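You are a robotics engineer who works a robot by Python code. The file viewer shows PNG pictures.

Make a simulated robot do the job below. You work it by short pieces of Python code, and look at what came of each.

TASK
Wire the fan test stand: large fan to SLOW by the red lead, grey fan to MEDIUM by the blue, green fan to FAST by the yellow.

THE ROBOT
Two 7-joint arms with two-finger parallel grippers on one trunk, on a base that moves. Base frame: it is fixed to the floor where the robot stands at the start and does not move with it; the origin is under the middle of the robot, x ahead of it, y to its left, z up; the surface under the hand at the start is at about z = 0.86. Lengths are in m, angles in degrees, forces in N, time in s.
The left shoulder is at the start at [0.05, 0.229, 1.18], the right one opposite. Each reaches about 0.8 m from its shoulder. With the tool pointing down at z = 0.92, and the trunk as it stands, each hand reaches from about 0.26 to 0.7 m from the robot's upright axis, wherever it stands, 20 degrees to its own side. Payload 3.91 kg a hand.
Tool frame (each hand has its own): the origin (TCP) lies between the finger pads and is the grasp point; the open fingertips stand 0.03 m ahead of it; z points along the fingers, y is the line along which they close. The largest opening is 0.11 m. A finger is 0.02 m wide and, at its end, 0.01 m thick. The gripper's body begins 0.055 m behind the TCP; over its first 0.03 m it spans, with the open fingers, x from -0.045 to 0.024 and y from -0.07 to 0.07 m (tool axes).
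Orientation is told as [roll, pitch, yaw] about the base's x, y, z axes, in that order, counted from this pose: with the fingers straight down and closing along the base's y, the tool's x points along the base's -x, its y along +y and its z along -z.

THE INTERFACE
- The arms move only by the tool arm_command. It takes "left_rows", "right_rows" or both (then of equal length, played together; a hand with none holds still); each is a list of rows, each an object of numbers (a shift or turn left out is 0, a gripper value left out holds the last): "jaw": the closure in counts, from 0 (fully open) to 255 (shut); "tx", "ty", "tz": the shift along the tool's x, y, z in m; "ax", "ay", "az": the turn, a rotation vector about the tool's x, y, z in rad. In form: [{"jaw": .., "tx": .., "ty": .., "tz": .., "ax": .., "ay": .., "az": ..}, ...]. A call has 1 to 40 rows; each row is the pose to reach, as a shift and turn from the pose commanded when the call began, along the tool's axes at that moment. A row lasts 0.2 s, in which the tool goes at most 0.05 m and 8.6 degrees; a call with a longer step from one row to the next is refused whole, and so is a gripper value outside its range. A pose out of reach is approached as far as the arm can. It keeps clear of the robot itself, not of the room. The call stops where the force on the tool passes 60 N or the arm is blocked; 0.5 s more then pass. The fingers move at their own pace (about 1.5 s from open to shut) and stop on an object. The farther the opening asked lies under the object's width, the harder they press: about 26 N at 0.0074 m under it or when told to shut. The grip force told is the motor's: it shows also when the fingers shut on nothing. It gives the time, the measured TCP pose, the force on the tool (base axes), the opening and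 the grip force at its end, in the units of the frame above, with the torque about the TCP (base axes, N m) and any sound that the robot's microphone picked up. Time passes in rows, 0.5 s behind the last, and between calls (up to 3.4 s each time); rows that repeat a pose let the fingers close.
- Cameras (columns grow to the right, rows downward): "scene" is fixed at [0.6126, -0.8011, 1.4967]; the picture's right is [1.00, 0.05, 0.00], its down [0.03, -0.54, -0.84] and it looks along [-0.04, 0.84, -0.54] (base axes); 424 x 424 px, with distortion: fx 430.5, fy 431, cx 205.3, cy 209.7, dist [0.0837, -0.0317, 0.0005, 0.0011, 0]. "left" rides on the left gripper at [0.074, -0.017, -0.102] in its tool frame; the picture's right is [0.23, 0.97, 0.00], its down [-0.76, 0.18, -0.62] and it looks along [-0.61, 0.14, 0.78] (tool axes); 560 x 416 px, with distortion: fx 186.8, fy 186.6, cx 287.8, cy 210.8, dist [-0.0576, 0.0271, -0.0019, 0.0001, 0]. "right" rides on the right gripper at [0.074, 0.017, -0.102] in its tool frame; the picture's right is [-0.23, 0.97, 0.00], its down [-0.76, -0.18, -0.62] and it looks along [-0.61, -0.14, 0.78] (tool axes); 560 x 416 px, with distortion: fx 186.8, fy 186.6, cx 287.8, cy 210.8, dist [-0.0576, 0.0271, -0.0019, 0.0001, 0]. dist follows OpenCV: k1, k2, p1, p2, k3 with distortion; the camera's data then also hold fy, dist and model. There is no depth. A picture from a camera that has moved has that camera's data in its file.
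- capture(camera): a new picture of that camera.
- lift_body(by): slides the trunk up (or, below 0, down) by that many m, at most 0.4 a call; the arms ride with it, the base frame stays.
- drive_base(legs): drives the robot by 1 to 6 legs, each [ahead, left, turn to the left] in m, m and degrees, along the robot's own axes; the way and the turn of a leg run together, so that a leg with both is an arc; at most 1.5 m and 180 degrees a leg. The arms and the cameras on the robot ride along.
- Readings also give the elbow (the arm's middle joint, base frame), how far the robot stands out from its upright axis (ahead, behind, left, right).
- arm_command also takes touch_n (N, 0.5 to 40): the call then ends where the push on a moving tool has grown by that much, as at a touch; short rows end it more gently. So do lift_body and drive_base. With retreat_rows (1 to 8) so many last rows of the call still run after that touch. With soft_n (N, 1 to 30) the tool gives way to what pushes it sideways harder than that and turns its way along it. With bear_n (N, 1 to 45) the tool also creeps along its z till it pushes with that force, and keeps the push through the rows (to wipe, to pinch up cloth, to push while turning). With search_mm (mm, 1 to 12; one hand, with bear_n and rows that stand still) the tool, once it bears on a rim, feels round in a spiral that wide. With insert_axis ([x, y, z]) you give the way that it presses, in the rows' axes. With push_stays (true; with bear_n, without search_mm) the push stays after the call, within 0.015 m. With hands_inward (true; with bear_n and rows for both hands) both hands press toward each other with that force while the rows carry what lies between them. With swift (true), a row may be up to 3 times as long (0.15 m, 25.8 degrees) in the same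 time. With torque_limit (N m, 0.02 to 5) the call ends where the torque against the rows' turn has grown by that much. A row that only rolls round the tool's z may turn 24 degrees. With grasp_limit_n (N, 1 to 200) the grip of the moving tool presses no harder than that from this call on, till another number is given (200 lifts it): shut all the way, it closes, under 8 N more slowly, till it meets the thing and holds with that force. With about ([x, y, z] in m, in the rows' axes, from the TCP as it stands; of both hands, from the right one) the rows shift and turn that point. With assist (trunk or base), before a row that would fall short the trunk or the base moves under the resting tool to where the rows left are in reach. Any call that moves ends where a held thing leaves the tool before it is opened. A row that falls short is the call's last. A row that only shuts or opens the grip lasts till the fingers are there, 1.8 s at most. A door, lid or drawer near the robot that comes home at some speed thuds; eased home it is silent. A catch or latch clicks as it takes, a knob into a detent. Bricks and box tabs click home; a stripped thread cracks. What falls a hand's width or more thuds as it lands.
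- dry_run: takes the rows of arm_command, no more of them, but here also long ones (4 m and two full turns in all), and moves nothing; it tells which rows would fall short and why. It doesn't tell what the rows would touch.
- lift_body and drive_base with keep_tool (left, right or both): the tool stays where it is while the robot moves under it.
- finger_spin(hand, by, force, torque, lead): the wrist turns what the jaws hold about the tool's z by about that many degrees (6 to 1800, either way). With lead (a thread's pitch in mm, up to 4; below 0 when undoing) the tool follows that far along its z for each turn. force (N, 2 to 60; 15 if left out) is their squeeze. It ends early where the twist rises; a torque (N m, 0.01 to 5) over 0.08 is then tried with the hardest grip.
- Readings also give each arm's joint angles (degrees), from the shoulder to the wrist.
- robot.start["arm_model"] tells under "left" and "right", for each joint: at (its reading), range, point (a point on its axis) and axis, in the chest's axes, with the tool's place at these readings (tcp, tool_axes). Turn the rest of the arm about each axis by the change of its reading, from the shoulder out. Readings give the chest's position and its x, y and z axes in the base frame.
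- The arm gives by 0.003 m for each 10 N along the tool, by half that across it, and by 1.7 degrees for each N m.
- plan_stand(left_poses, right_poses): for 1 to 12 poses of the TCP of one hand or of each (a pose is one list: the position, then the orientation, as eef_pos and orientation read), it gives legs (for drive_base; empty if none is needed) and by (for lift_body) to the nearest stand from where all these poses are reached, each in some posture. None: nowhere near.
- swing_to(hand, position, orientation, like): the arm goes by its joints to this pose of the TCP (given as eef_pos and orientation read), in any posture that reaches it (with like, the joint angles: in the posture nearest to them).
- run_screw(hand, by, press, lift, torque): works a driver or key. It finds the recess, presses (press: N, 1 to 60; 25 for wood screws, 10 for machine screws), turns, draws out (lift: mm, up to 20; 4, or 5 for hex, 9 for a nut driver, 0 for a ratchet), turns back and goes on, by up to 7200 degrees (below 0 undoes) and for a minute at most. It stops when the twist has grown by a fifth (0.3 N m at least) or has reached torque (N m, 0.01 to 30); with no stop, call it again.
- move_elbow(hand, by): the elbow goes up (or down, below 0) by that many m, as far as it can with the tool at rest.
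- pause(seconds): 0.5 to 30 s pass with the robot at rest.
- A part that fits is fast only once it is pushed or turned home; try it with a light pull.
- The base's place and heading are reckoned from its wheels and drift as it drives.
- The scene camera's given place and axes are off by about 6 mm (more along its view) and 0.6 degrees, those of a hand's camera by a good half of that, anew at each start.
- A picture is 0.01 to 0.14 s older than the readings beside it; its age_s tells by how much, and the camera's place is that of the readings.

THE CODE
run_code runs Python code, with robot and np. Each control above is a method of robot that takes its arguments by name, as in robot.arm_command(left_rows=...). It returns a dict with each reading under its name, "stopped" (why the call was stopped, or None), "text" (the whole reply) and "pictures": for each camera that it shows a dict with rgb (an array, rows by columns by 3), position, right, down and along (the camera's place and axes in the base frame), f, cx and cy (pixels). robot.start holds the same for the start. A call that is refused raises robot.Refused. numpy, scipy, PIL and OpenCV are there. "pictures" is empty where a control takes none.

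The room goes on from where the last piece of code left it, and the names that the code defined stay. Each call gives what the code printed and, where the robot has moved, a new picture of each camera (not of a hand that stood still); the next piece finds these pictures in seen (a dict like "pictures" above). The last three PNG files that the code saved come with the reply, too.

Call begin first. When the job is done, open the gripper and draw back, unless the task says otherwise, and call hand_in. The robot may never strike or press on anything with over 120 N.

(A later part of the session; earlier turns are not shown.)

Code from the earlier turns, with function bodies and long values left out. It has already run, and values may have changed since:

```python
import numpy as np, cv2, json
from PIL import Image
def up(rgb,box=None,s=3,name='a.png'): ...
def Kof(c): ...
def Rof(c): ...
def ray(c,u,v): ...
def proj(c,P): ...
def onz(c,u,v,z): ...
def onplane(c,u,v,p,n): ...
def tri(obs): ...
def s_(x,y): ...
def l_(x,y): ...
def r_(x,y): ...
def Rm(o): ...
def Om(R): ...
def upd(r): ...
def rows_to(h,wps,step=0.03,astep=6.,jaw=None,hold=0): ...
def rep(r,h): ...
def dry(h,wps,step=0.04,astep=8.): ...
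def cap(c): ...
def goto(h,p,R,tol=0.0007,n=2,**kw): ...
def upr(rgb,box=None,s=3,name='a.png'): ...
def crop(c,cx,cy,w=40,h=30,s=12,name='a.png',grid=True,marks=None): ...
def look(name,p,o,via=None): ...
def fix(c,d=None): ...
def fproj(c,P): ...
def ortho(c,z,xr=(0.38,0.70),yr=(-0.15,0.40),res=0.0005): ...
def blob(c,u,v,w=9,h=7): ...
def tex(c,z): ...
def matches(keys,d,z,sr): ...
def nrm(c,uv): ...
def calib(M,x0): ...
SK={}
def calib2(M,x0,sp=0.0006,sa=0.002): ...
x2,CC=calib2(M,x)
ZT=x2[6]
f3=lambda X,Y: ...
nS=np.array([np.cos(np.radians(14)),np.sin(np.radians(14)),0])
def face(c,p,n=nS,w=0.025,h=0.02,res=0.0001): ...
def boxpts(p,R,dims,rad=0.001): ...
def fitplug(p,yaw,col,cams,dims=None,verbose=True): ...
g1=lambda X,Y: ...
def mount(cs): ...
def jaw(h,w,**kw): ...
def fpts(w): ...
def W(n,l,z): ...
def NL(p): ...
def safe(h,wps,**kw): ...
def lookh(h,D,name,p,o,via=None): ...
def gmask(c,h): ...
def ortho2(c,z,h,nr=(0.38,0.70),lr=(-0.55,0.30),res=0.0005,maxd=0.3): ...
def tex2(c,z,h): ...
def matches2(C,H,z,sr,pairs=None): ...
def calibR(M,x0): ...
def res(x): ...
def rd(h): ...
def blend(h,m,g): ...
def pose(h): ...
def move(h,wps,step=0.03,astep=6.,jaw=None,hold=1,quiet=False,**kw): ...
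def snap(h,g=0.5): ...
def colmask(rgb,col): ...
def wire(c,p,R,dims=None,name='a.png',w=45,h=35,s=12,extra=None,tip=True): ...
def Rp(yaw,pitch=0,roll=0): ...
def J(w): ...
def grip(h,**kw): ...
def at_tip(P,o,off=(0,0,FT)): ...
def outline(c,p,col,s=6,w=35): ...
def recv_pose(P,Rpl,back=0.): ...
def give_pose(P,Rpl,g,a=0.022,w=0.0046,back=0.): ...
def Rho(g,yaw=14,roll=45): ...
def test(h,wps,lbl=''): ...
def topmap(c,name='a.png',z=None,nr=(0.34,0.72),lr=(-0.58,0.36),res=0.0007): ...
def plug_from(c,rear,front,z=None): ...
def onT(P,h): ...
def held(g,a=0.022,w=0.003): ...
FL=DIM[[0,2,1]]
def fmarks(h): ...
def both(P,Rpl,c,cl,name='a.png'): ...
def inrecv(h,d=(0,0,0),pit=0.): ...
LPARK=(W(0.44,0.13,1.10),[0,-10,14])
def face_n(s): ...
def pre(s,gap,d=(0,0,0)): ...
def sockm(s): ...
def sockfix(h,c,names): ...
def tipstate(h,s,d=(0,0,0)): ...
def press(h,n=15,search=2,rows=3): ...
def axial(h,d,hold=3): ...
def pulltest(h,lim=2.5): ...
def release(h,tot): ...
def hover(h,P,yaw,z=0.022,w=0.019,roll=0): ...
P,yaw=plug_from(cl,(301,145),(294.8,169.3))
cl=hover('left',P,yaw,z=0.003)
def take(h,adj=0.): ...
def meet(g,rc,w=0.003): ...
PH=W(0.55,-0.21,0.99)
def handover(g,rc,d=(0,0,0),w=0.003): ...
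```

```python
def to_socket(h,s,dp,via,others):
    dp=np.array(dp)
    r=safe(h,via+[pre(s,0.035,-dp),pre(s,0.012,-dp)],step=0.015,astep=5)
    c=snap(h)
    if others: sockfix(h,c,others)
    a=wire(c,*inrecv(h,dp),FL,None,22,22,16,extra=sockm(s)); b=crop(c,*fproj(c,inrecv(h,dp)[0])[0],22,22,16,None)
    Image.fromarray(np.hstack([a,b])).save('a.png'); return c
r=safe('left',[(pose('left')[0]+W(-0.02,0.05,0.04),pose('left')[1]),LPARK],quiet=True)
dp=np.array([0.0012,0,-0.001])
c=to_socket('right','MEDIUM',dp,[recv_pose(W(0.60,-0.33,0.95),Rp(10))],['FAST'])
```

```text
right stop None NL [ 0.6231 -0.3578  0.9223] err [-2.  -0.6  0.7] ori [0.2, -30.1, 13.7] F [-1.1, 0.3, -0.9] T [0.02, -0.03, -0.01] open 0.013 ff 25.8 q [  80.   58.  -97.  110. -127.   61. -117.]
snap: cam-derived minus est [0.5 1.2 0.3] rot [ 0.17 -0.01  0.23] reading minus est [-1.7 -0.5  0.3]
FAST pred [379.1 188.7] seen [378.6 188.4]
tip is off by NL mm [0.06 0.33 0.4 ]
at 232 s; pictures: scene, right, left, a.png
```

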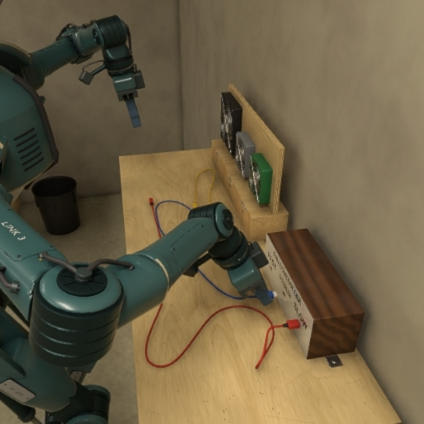

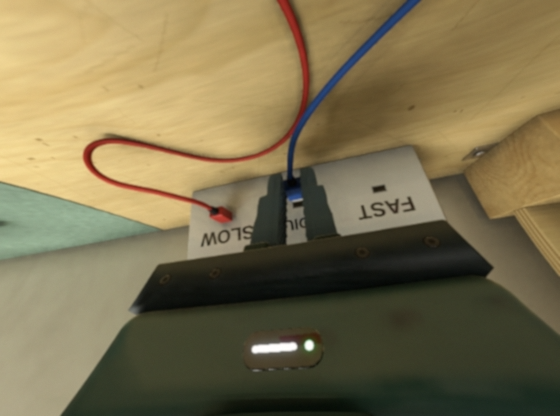

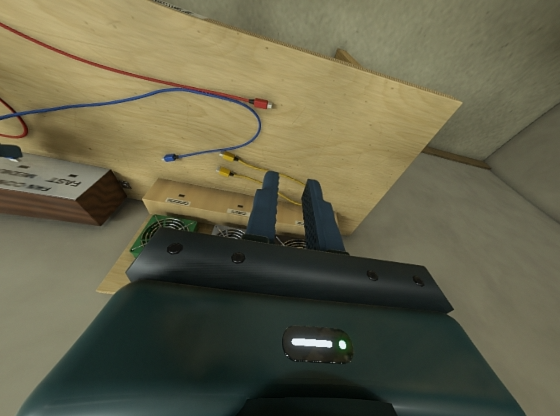

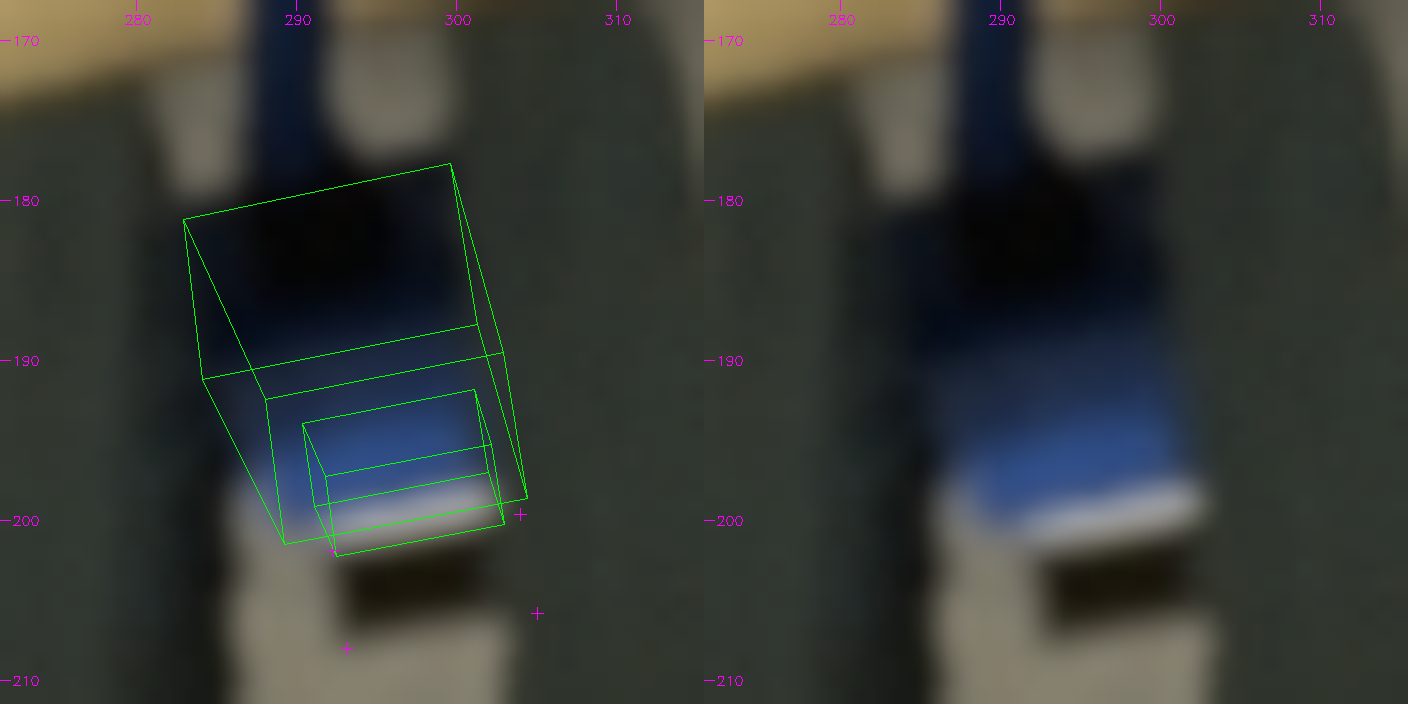

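```python
def insert(h,s,dp,corr=(0,0,0)):
    o=-np.array(dp)+np.array(corr)
    r=move(h,[pre(s,0.004,o)],step=0.003,quiet=True)
    r=move(h,[pre(s,-0.008,o)],step=0.0005,hold=0,touch_n=6)
    c=snap(h); e=tipstate(h,s,dp)
    r=press(h,15,2)
    c=snap(h); e=tipstate(h,s,dp)
    a=wire(c,*inrecv(h,dp),FL,None,22,22,16,extra=sockm(s)); b=crop(c,*fproj(c,inrecv(h,dp)[0])[0],22,22,16,None)
    Image.fromarray(np.hstack([a,b])).save('a.png'); return r,e
r,e=insert('right','MEDIUM',dp,(0,-0.0002,0))
```

```text
right stop stopped in row 23 (right hand): the force on the tool changed by as much as was asked; the commanded pose now lies on the row's line, as far along as the tool got NL [ 0.6398 -0.358   0.9227] err [-5.2 -1.3  1.1] ori [0.2, -29.7, 13.7] F [-1.3, -0.3, -0.5] T [-0.02, 0.03, 0.02] open 0.013 ff 26.0 q [  80.   56.  -97.  106. -126.   60. -119.]
   | stopped in row 23 (right hand): the force on the tool changed by as much as was asked; the commanded pose now lies on the row's line, as far along as the tool got
snap: cam-derived minus est [ 1.8  0.6 -1.4] rot [-0.05  0.    0.13] reading minus est [0. 0. 0.]
tip rel socket (depth,left,up) mm [3.4 0.  0.2]
t 248.0 stop stopped in row 3 (right hand): it sank and bears again, or is held from two sides; the commanded pose is now the measured one pos [0.7119, -0.1902, 0.9219] ori [-1.0, -29.1, 14.3] F [1.0, 0.1, 2.0] T [0.01, -0.06, -0.05] open 0.013 ff 26.1 q [80.4, 54.5, -96.1, 104.1, -124.9, 61.8, -120.2] elb [0.4765, -0.4684, 1.1521]
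   | right joints allow a turn about the tool's z of: [340.0, -60.0]
   | the right tool went since the first touch: [0.0041, 0.0011, 0.0003]
   | heard: snap
   | stopped in row 3 (right hand): it sank and bears again, or is held from two sides; the commanded pose is now the measured one
snap: cam-derived minus est [ 3.8 -2.8  0.4] rot [-0.05 -0.06 -0.02] reading minus est [-0.1  0.   0. ]
tip rel socket (depth,left,up) mm [ 8.8 -1.  -0.1]
at 248 s; pictures: scene, right, a.png
```

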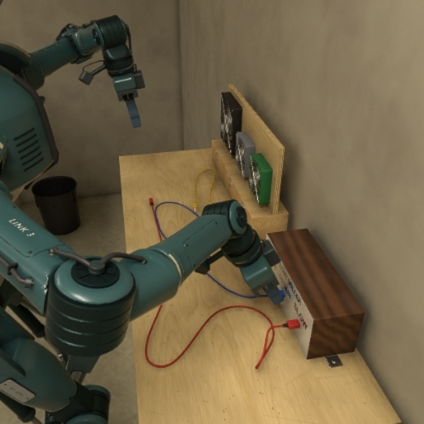

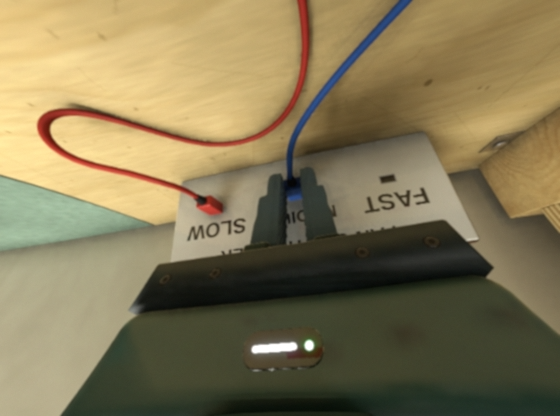

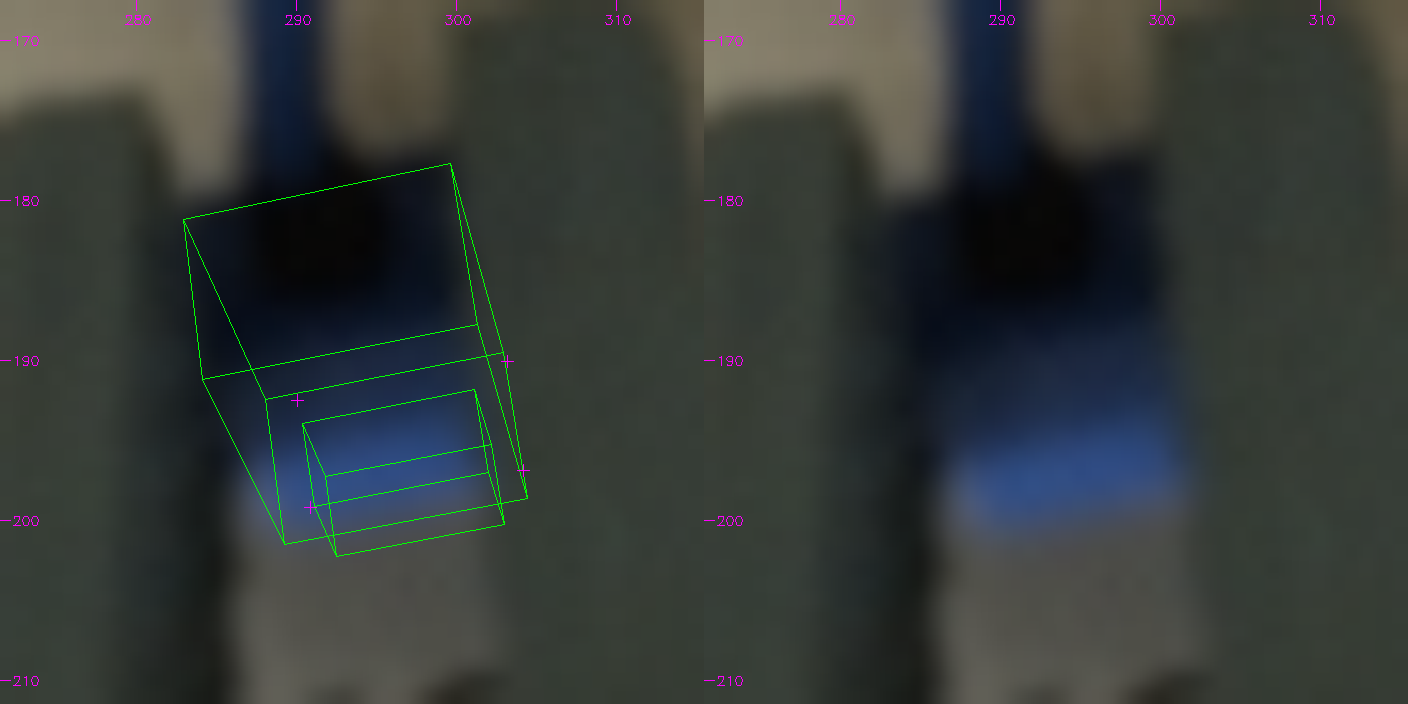

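```python
tot,F=pulltest('right',2.2)
assert F[0]>2.2
release('right',tot+0.001)
r=safe('right',[(W(0.55,-0.37,1.03),[0,-15,14]),(W(0.45,-0.40,1.10),[0,-5,14])],quiet=True)
c=snap('right'); 
r=safe('left',[(W(0.47,0.02,1.08),[0,0,14])],quiet=True,jaw=J(0.019))
cl=snap('left'); topmap(cl,'a.png',lr=(-0.45,0.36)); topmap(c,'b.png',lr=(-0.7,0.25));
```

```text
axial -0.0005 F(n,l,z) [ 3.  -0.   2.1] NL [ 0.6446 -0.3568  0.9219] None []
axial 0.0025 F(n,l,z) [-3.5  0.3  1.3] NL [ 0.6448 -0.3569  0.9221] None []
axial -0.001 F(n,l,z) [-2.2  1.3  0.6] NL [ 0.6448 -0.3569  0.9221] None []
right stop None NL [ 0.6462 -0.3567  0.9235] err [-1.4  1.6  1.4] ori [-1.0, -28.7, 14.4] F [-0.2, -0.5, 0.5] T [0.03, 0.03, -0.01] open 0.0238 ff 0.0 q [  80.   54.  -96.  104. -124.   62. -121.]
right stop None NL [ 0.6156 -0.3567  0.9748] err [-2.4  0.  -0. ] ori [-1.0, -28.7, 14.3] F [0.0, -0.7, 0.5] T [0.01, -0.01, 0.01] open 0.0238 ff 0.0 q [  85.   59.  -93.  113. -120.   69. -120.]
snap: cam-derived minus est [ 1.5 -0.3 -1.7] rot [-0.05 -0.17  0.17] reading minus est [-1.1 -0.3 -0.4]
snap: cam-derived minus est [-1.8 -1.6  2.1] rot [ 0.02 -0.19  0.1 ] reading minus est [-1.8 -0.5  0.4]
at 259 s; pictures: scene, right, left, a.png, b.png
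```

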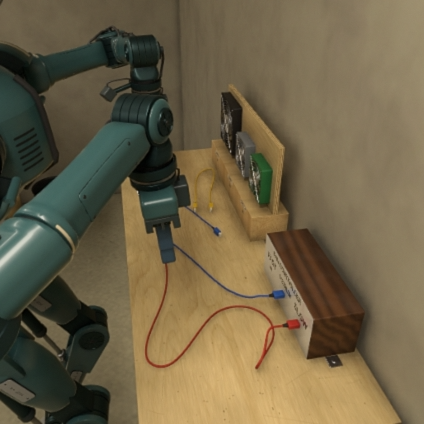

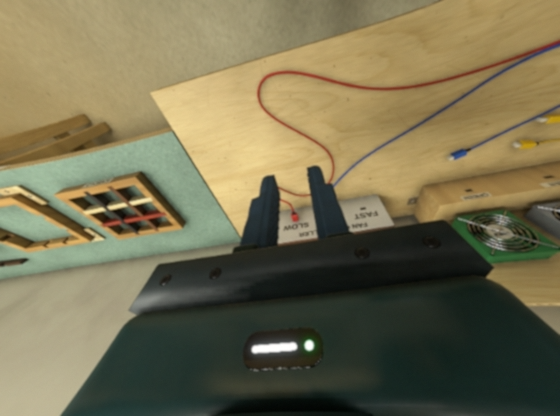

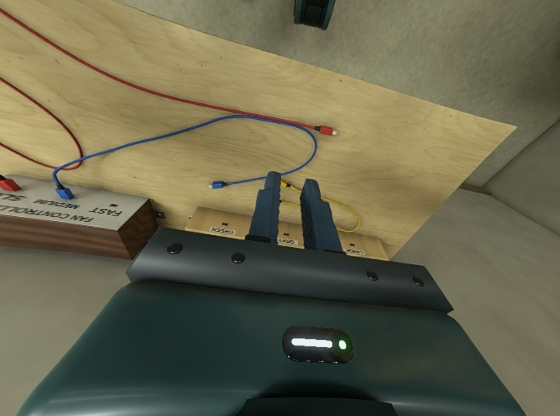

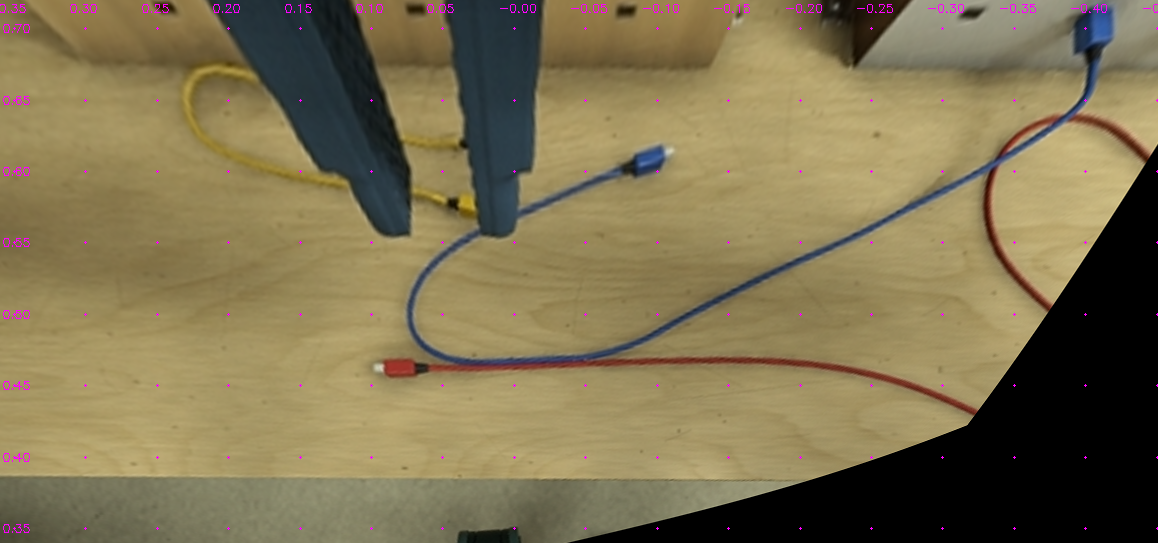

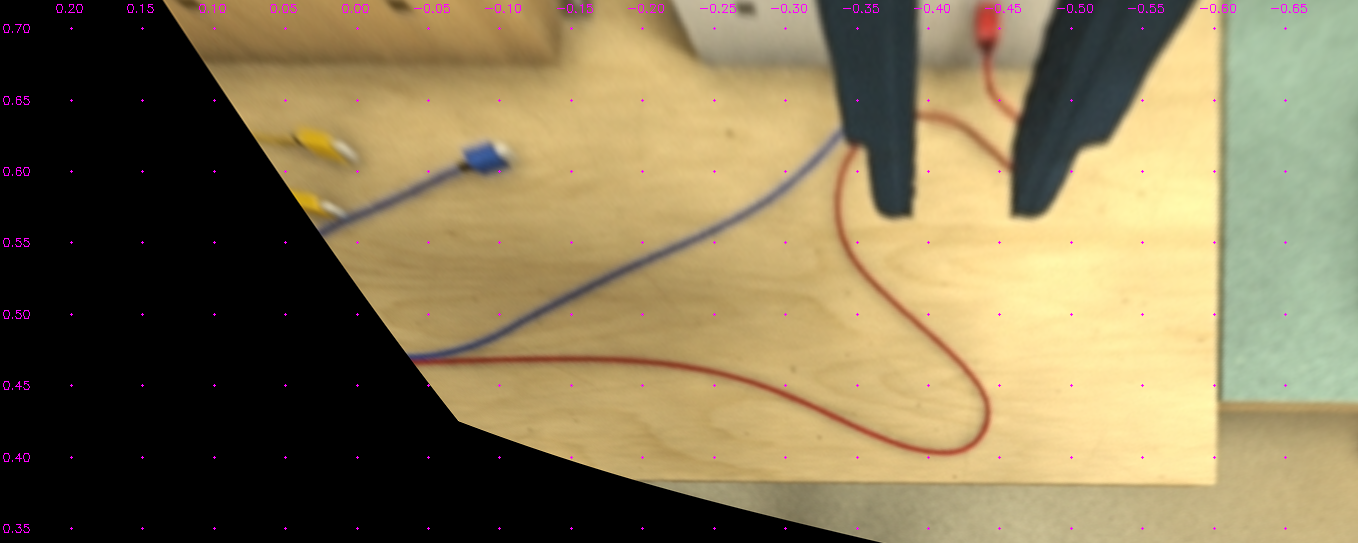

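```python
Pf,e=tri([(CC['L2'],255.2,227.2),(CC['L5'],298.3,241.3),(CC['L6'],333,242)]);print('green fan screw',NL(Pf),e)
print('stand top corner',NL(onplane(CC['L2'],140+96/5,60+637/5,SK['GREEN'],nS)))
LPARK=(W(0.42,0.22,1.10),[0,-10,14])
r=safe('left',[LPARK],quiet=True)
P=W(0.606,-0.092,ZT+0.0067); yaw=-55
r=safe('right',[(W(0.54,-0.17,1.0),[12,0,-40]),at_tip(onT(P+Rp(yaw)[:,0]*0.015-nS*0.01,0.035),[12,0,yaw])],quiet=True,jaw=J(0.019))
c=snap('right'); wire(c,P,Rp(yaw),w=35,h=30);
```

```text
green fan screw [ 0.6994 -0.0265  0.9516] [array([0.3, 0.1]), array([-0.1, -0.3]), array([-0.2,  0.1])]
stand top corner [ 0.6754 -0.1366  0.9314]
snap: cam-derived minus est [-0.4 -1.4  1.5] rot [0.12 0.03 0.07] reading minus est [-1.1 -0.5  1.1]
at 265 s; pictures: scene, right, left, a.png
```

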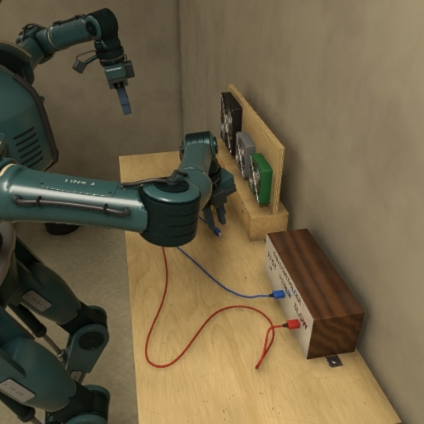

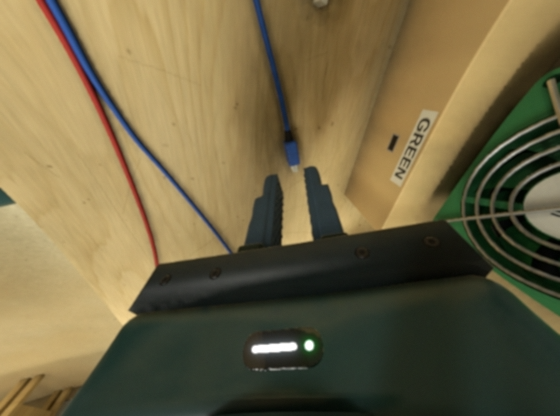

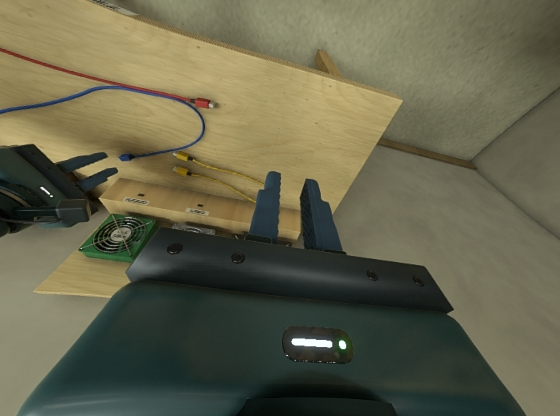

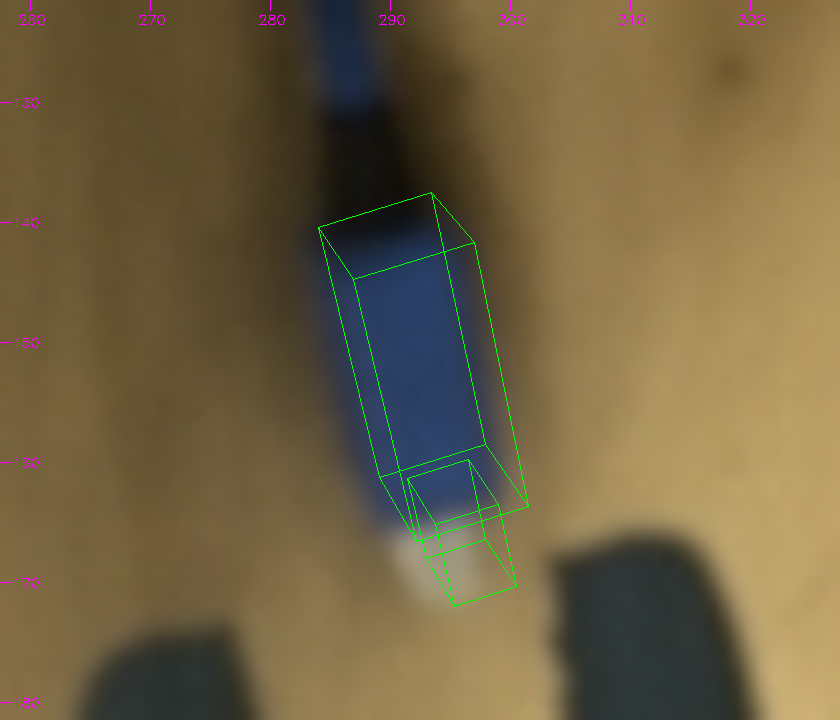

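```python
P,yaw=plug_from(c,(289.7,141.5),(294.2,165))
r=move('right',[at_tip(onT(P+Rp(yaw)[:,0]*0.022,0.02),[8,0,yaw])],quiet=True)
c=hover('right',P+Rp(yaw)[:,1]*0.001,yaw,z=0.004,w=0.017,roll=8)
```

```text
plug [ 0.6039 -0.092   0.8685] yaw -57.1 len 0.0212
right stop None NL [ 0.6075 -0.1121  0.8935] err [-1.1  1.4  0. ] ori [7.7, -0.1, -57.1] F [0.1, 0.3, 0.3] T [0.01, 0.03, 0.02] open 0.017 ff 0.1 q [  80.   15.  -96.   83. -105.   76.  -39.]
snap: cam-derived minus est [-0.3 -1.2 -1.5] rot [-0.21  0.1   0.11] reading minus est [-1.1  1.   0.1]
at 267 s; pictures: scene, right, a.png
```

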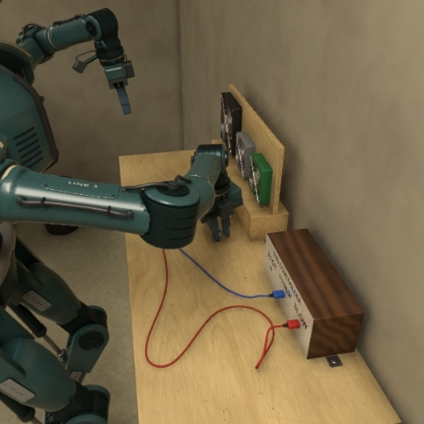

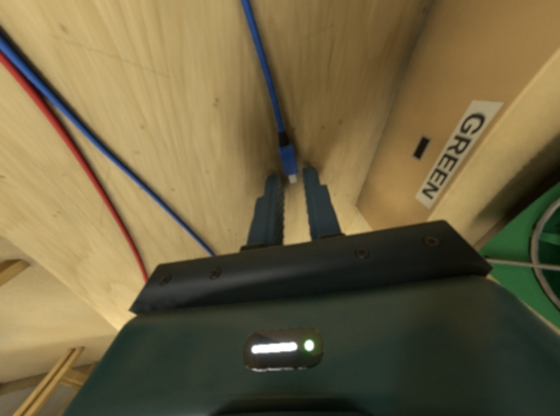

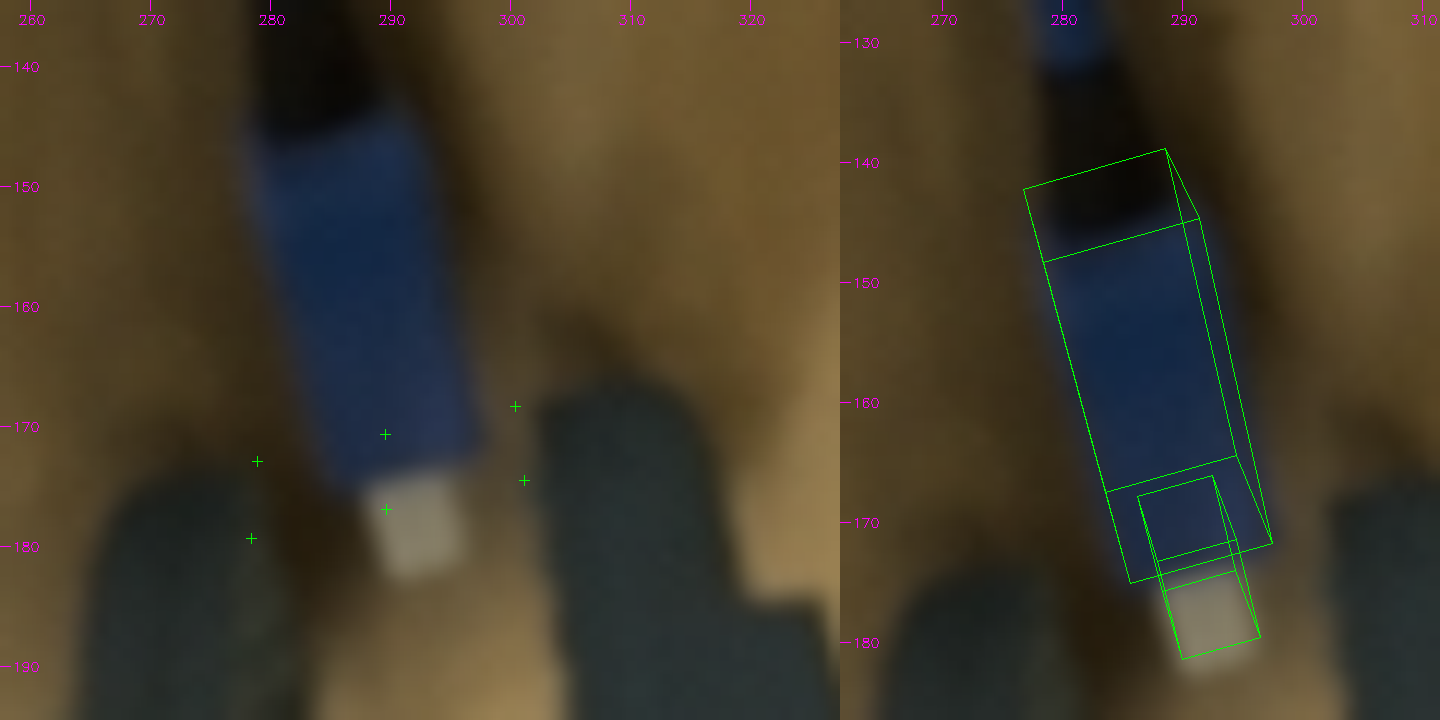

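```python
take('right')
PH=W(0.575,-0.04,0.98)
r=safe('right',[(W(0.585,-0.10,0.99),[15,0,-35]),give_pose(PH,Rho('right',14),'right',w=0.0025)],step=0.02,astep=5)
r=safe('left',[(W(0.47,0.14,1.08),[-25,-20,20])],quiet=True,jaw=J(0.032))
C=meet('right','left',w=0.0025)
```

```text
grip 0.0042 26.2 [0.4, -0.9, 2.0] None
right stop None NL [ 0.5958 -0.0566  0.9991] err [-1.5  1.1  1.1] ori [45.3, 0.2, 14.0] F [-0.1, -0.5, 0.6] T [-0.01, -0.03, 0.0] open 0.0042 ff 26.0 q [  73.   26.  -77.   89.  -81.   56. -125.]
left stop None NL [ 0.5416 -0.0096  1.0123] err [-0.9 -0.7  1.4] ori [-49.0, -20.3, 36.0] F [-0.4, 1.1, -0.4] T [-0.01, -0.01, 0.0] open 0.032 ff 0.1 q [ 72.  59. -83. 130.  53. -42.  95.]
snap: cam-derived minus est [-0.9 -0.3  0. ] rot [-0.11  0.07 -0.1 ] reading minus est [-0.7 -0.4  1.4]
snap: cam-derived minus est [ 0.8  2.1 -1.6] rot [ 0.13  0.15 -0.27] reading minus est [-1.3  1.   1.1]
at 278 s; pictures: scene, right, left, a.png
```

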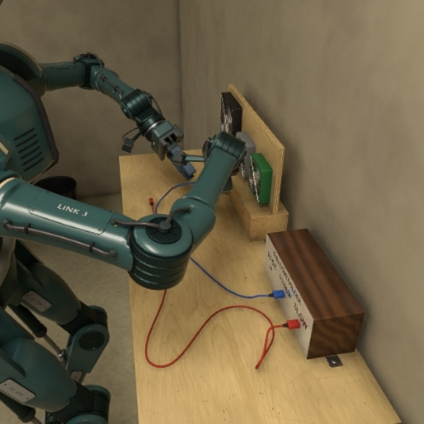

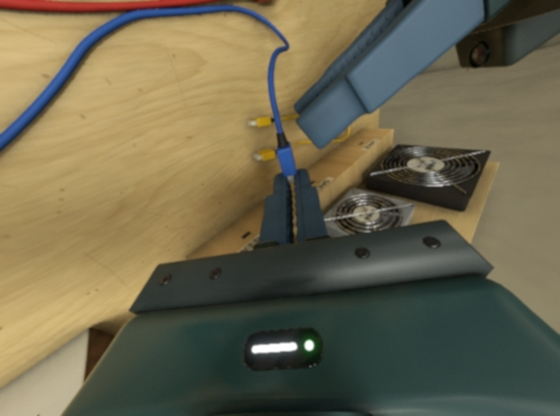

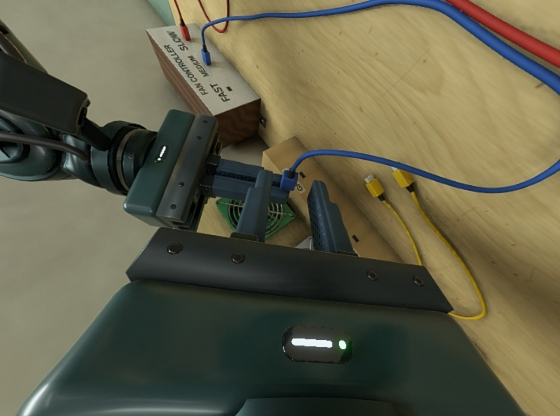

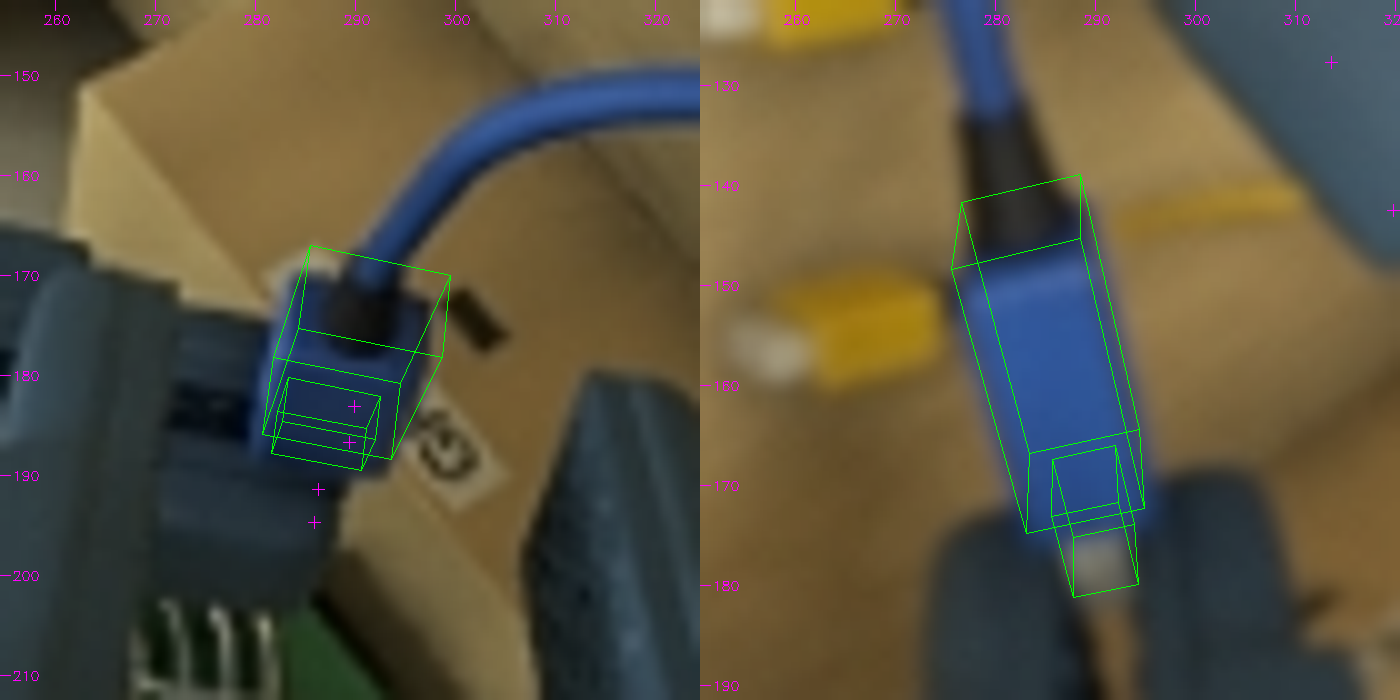

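```python
C=handover('right','left',d=(0.001,-0.0008,0.0012),w=0.0025)
```

```text
left stop None NL [ 0.5597 -0.0248  0.9921] err [ 0.7  1.  -1.7] ori [-48.9, -20.6, 36.0] F [-0.7, 0.2, -0.1] T [0.01, -0.01, 0.02] open 0.032 ff 0.0 q [ 70.  54. -83. 125.  50. -41.  95.]
grip 0.0131 26.1 [-0.5, 0.1, 0.9] None
[0.3, 0.8, -0.6]
snap: cam-derived minus est [0.2 0.8 0.1] rot [-0.11  0.19  0.03] reading minus est [ 0.6  0.7 -1.4]
snap: cam-derived minus est [ 0.8  0.8 -1.5] rot [-0.06 -0.04 -0.08] reading minus est [ 0.4 -0.  -0.2]
at 284 s; pictures: scene, right, left, a.png
```

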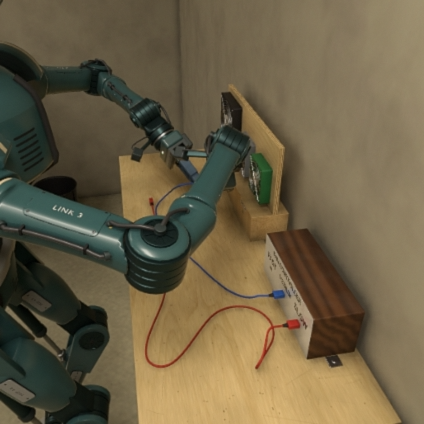

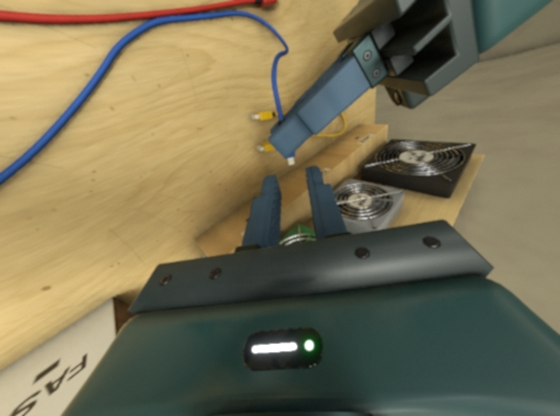

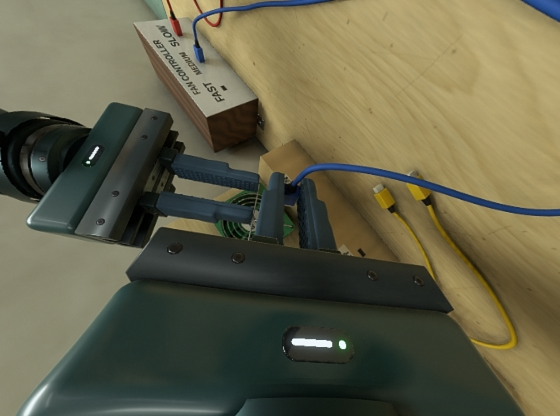

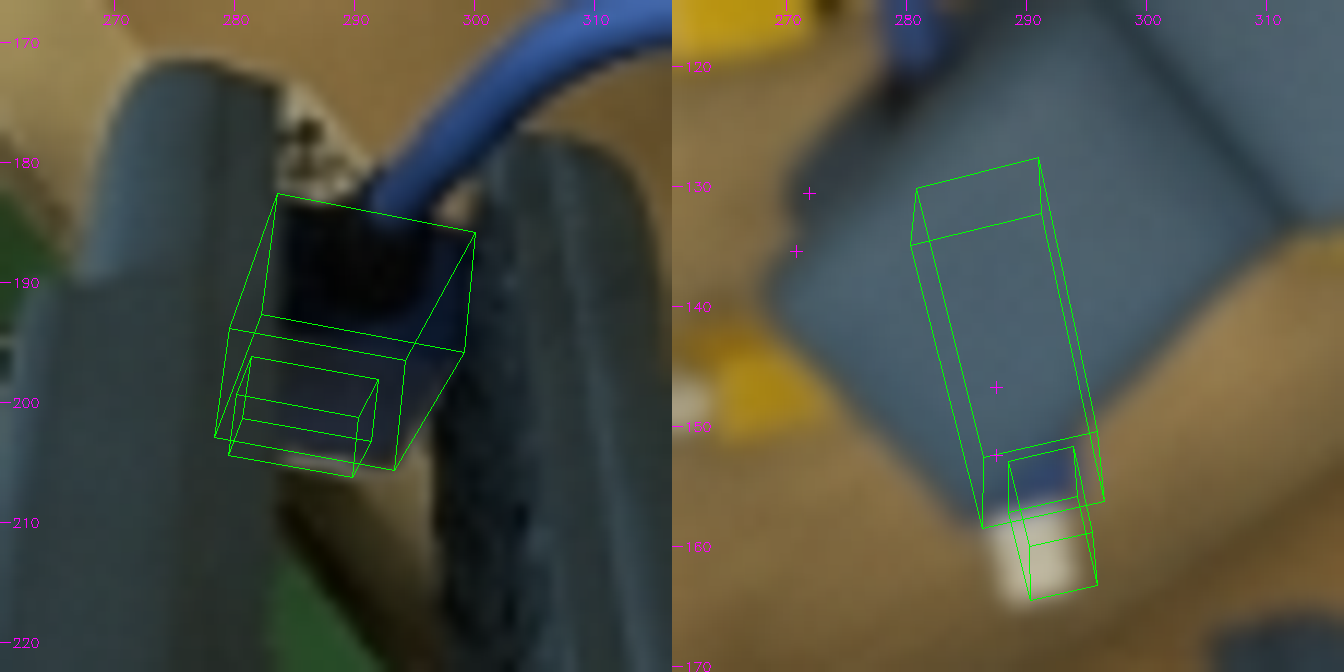

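```python
RPARK=(W(0.44,-0.42,1.10),[0,-10,0])
r=safe('right',[(pose('right')[0]+W(-0.02,-0.05,0.04),pose('right')[1]),RPARK],quiet=True)
dp=np.array([0,0,0.0002])
cl=to_socket('left','GREY',dp,[recv_pose(W(0.61,0.05,0.95),Rp(14))],['GREEN','LARGE'])
```

```text
left stop None NL [0.6273 0.0623 0.9212] err [-0.9 -0.1  0.4] ori [0.2, -30.2, 13.7] F [-1.2, 0.2, 0.0] T [-0.01, -0.02, 0.03] open 0.0131 ff 26.1 q [ 78.  42. -96. 107.  48. -70.  74.]
snap: cam-derived minus est [-0.1 -0.1  0.6] rot [ 0.01 -0.17 -0.23] reading minus est [-1.   0.3  0.5]
GREEN pred [140.5 182.4] seen [140.9 182.1]
LARGE pred [419.5 231.8] seen [419.3 231.3]
tip is off by NL mm [-0.23  0.03  0.51]
at 292 s; pictures: scene, right, left, a.png
```

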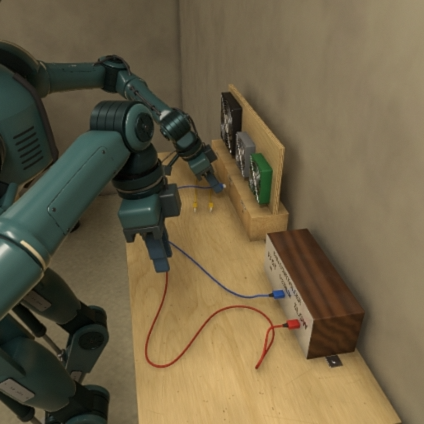

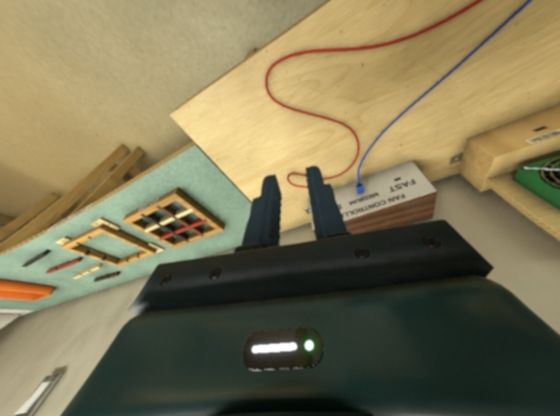

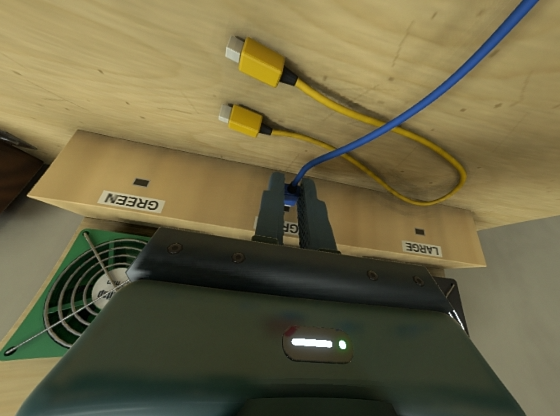

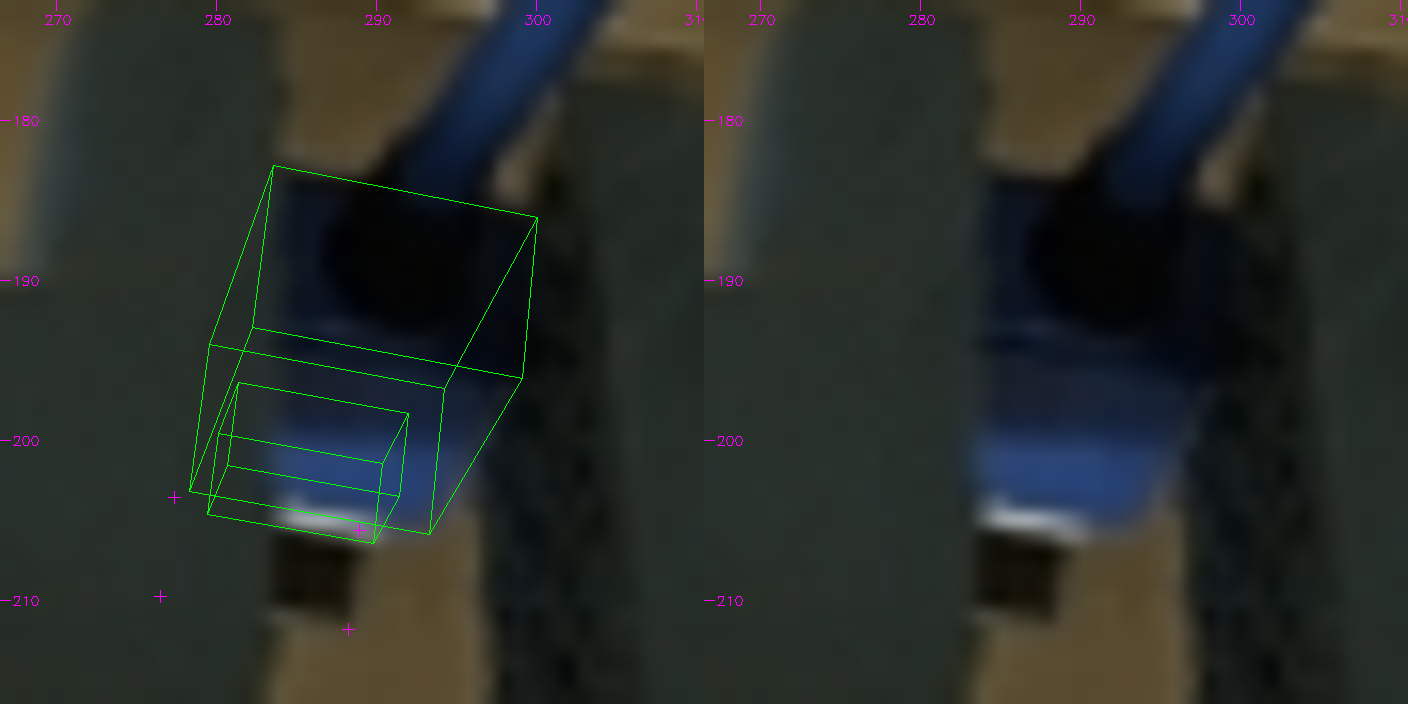

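```python
r,e=insert('left','GREY',dp,(0,0,-0.0004))
```

```text
left stop stopped in row 8 (left hand): the force on the tool changed by as much as was asked; the commanded pose now lies on the row's line, as far along as the tool got NL [0.64   0.0618 0.9193] err [-7.9 -2.3 -1.1] ori [0.2, -30.3, 14.2] F [-0.5, 0.4, 1.3] T [0.0, -0.04, 0.02] open 0.013 ff 25.6 q [ 78.  41. -95. 105.  49. -69.  73.]
   | stopped in row 8 (left hand): the force on the tool changed by as much as was asked; the commanded pose now lies on the row's line, as far along as the tool got
snap: cam-derived minus est [-0.5 -1.9  1.4] rot [-0.02 -0.13  0.09] reading minus est [0. 0. 0.]
tip rel socket (depth,left,up) mm [-0.6 -0.9 -0.6]
t 298.3 stop stopped in row 3 (left hand): it sank and bears again, or is held from two sides; the commanded pose is now the measured one pos [0.6136, 0.2175, 0.9219] ori [-0.2, -28.1, 14.0] F [-1.8, 1.0, 1.9] T [0.03, -0.04, 0.0] open 0.013 ff 25.7 q [78.6, 40.3, -94.0, 101.3, 52.6, -68.8, 69.5] elb [0.318, 0.4035, 1.1411]
   | left joints allow a turn about the tool's z of: [260.0, -170.0]
   | the left tool went since the first touch: [0.006, 0.002, 0.001]
   | heard: snap
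   | stopped in row 3 (left hand): it sank and bears again, or is held from two sides; the commanded pose is now the measured one
snap: cam-derived minus est [-0.1 -1.   0.5] rot [-0.09  0.02  0.08] reading minus est [0.  0.  0.1]
tip rel socket (depth,left,up) mm [ 7.  -0.2  0.2]
at 299 s; pictures: scene, left, a.png
```

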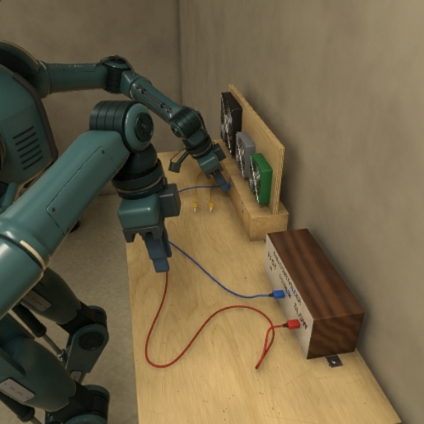

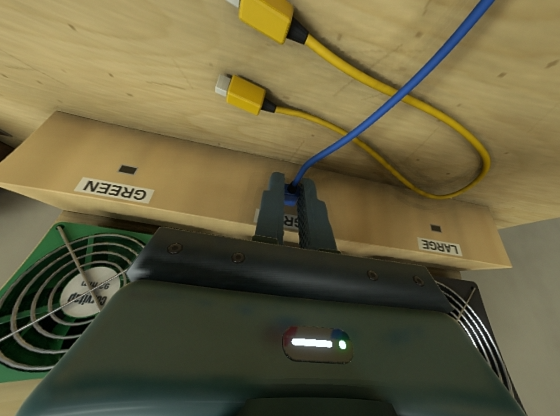

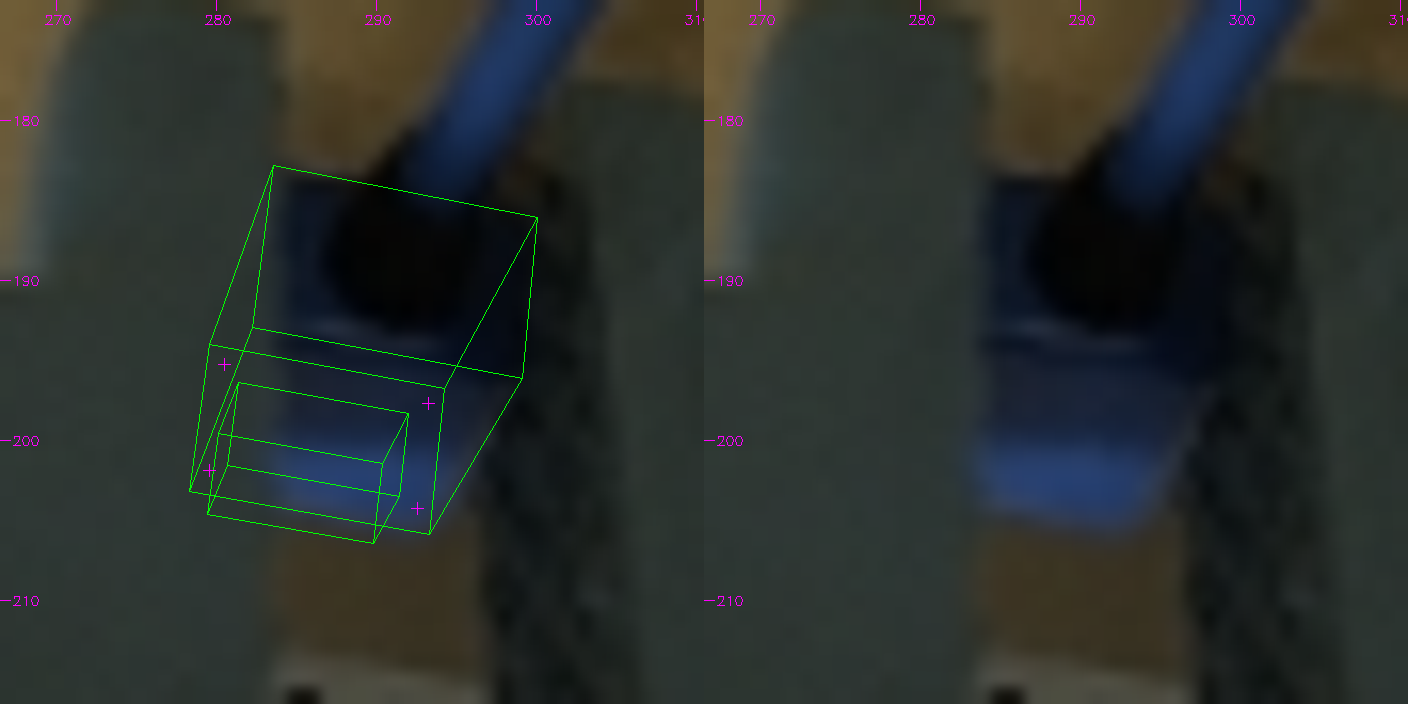

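```python
tot,F=pulltest('left',2.2)
assert F[0]>2.2
release('left',tot+0.0005)
r=safe('left',[(W(0.56,0.06,1.02),[0,-15,14]),(W(0.50,0.05,1.08),[0,5,14])],quiet=True,jaw=J(0.09))
cl=snap('left'); topmap(cl,'a.png',lr=(-0.45,0.36));
```

```text
axial -0.0005 F(n,l,z) [-0.1  0.2  0.9] NL [0.648  0.0627 0.9219] None []
axial -0.0005 F(n,l,z) [ 0.4 -0.3  2.1] NL [0.648  0.0627 0.9219] None []
axial -0.0005 F(n,l,z) [ 2.4 -0.1  2.5] NL [0.6479 0.0627 0.9218] None []
axial 0.003 F(n,l,z) [-4.9 -0.4  4.9] NL [0.648  0.0627 0.922 ] None []
axial -0.001 F(n,l,z) [-4.6  0.1  3.5] NL [0.648  0.0628 0.922 ] None []
left stop None NL [0.6482 0.0627 0.9218] err [-0.2  0.6 -0.4] ori [-0.1, -28.0, 14.1] F [-0.1, -0.7, -0.1] T [-0.04, -0.01, -0.03] open 0.0237 ff 0.0 q [ 78.  40. -94. 101.  53. -69.  69.]
left stop None NL [0.6223 0.0621 0.9728] err [ 2.2  0.2 -2.2] ori [-0.2, -28.0, 14.1] F [-0.6, -1.0, 0.4] T [0.0, 0.04, -0.01] open 0.0237 ff 0.0 q [ 83.  44. -90. 110.  57. -76.  71.]
snap: cam-derived minus est [ 2.  -0.1  0.5] rot [ 0.02  0.1  -0.1 ] reading minus est [ 1.7  0.4 -0.8]
at 309 s; pictures: scene, left, a.png
```

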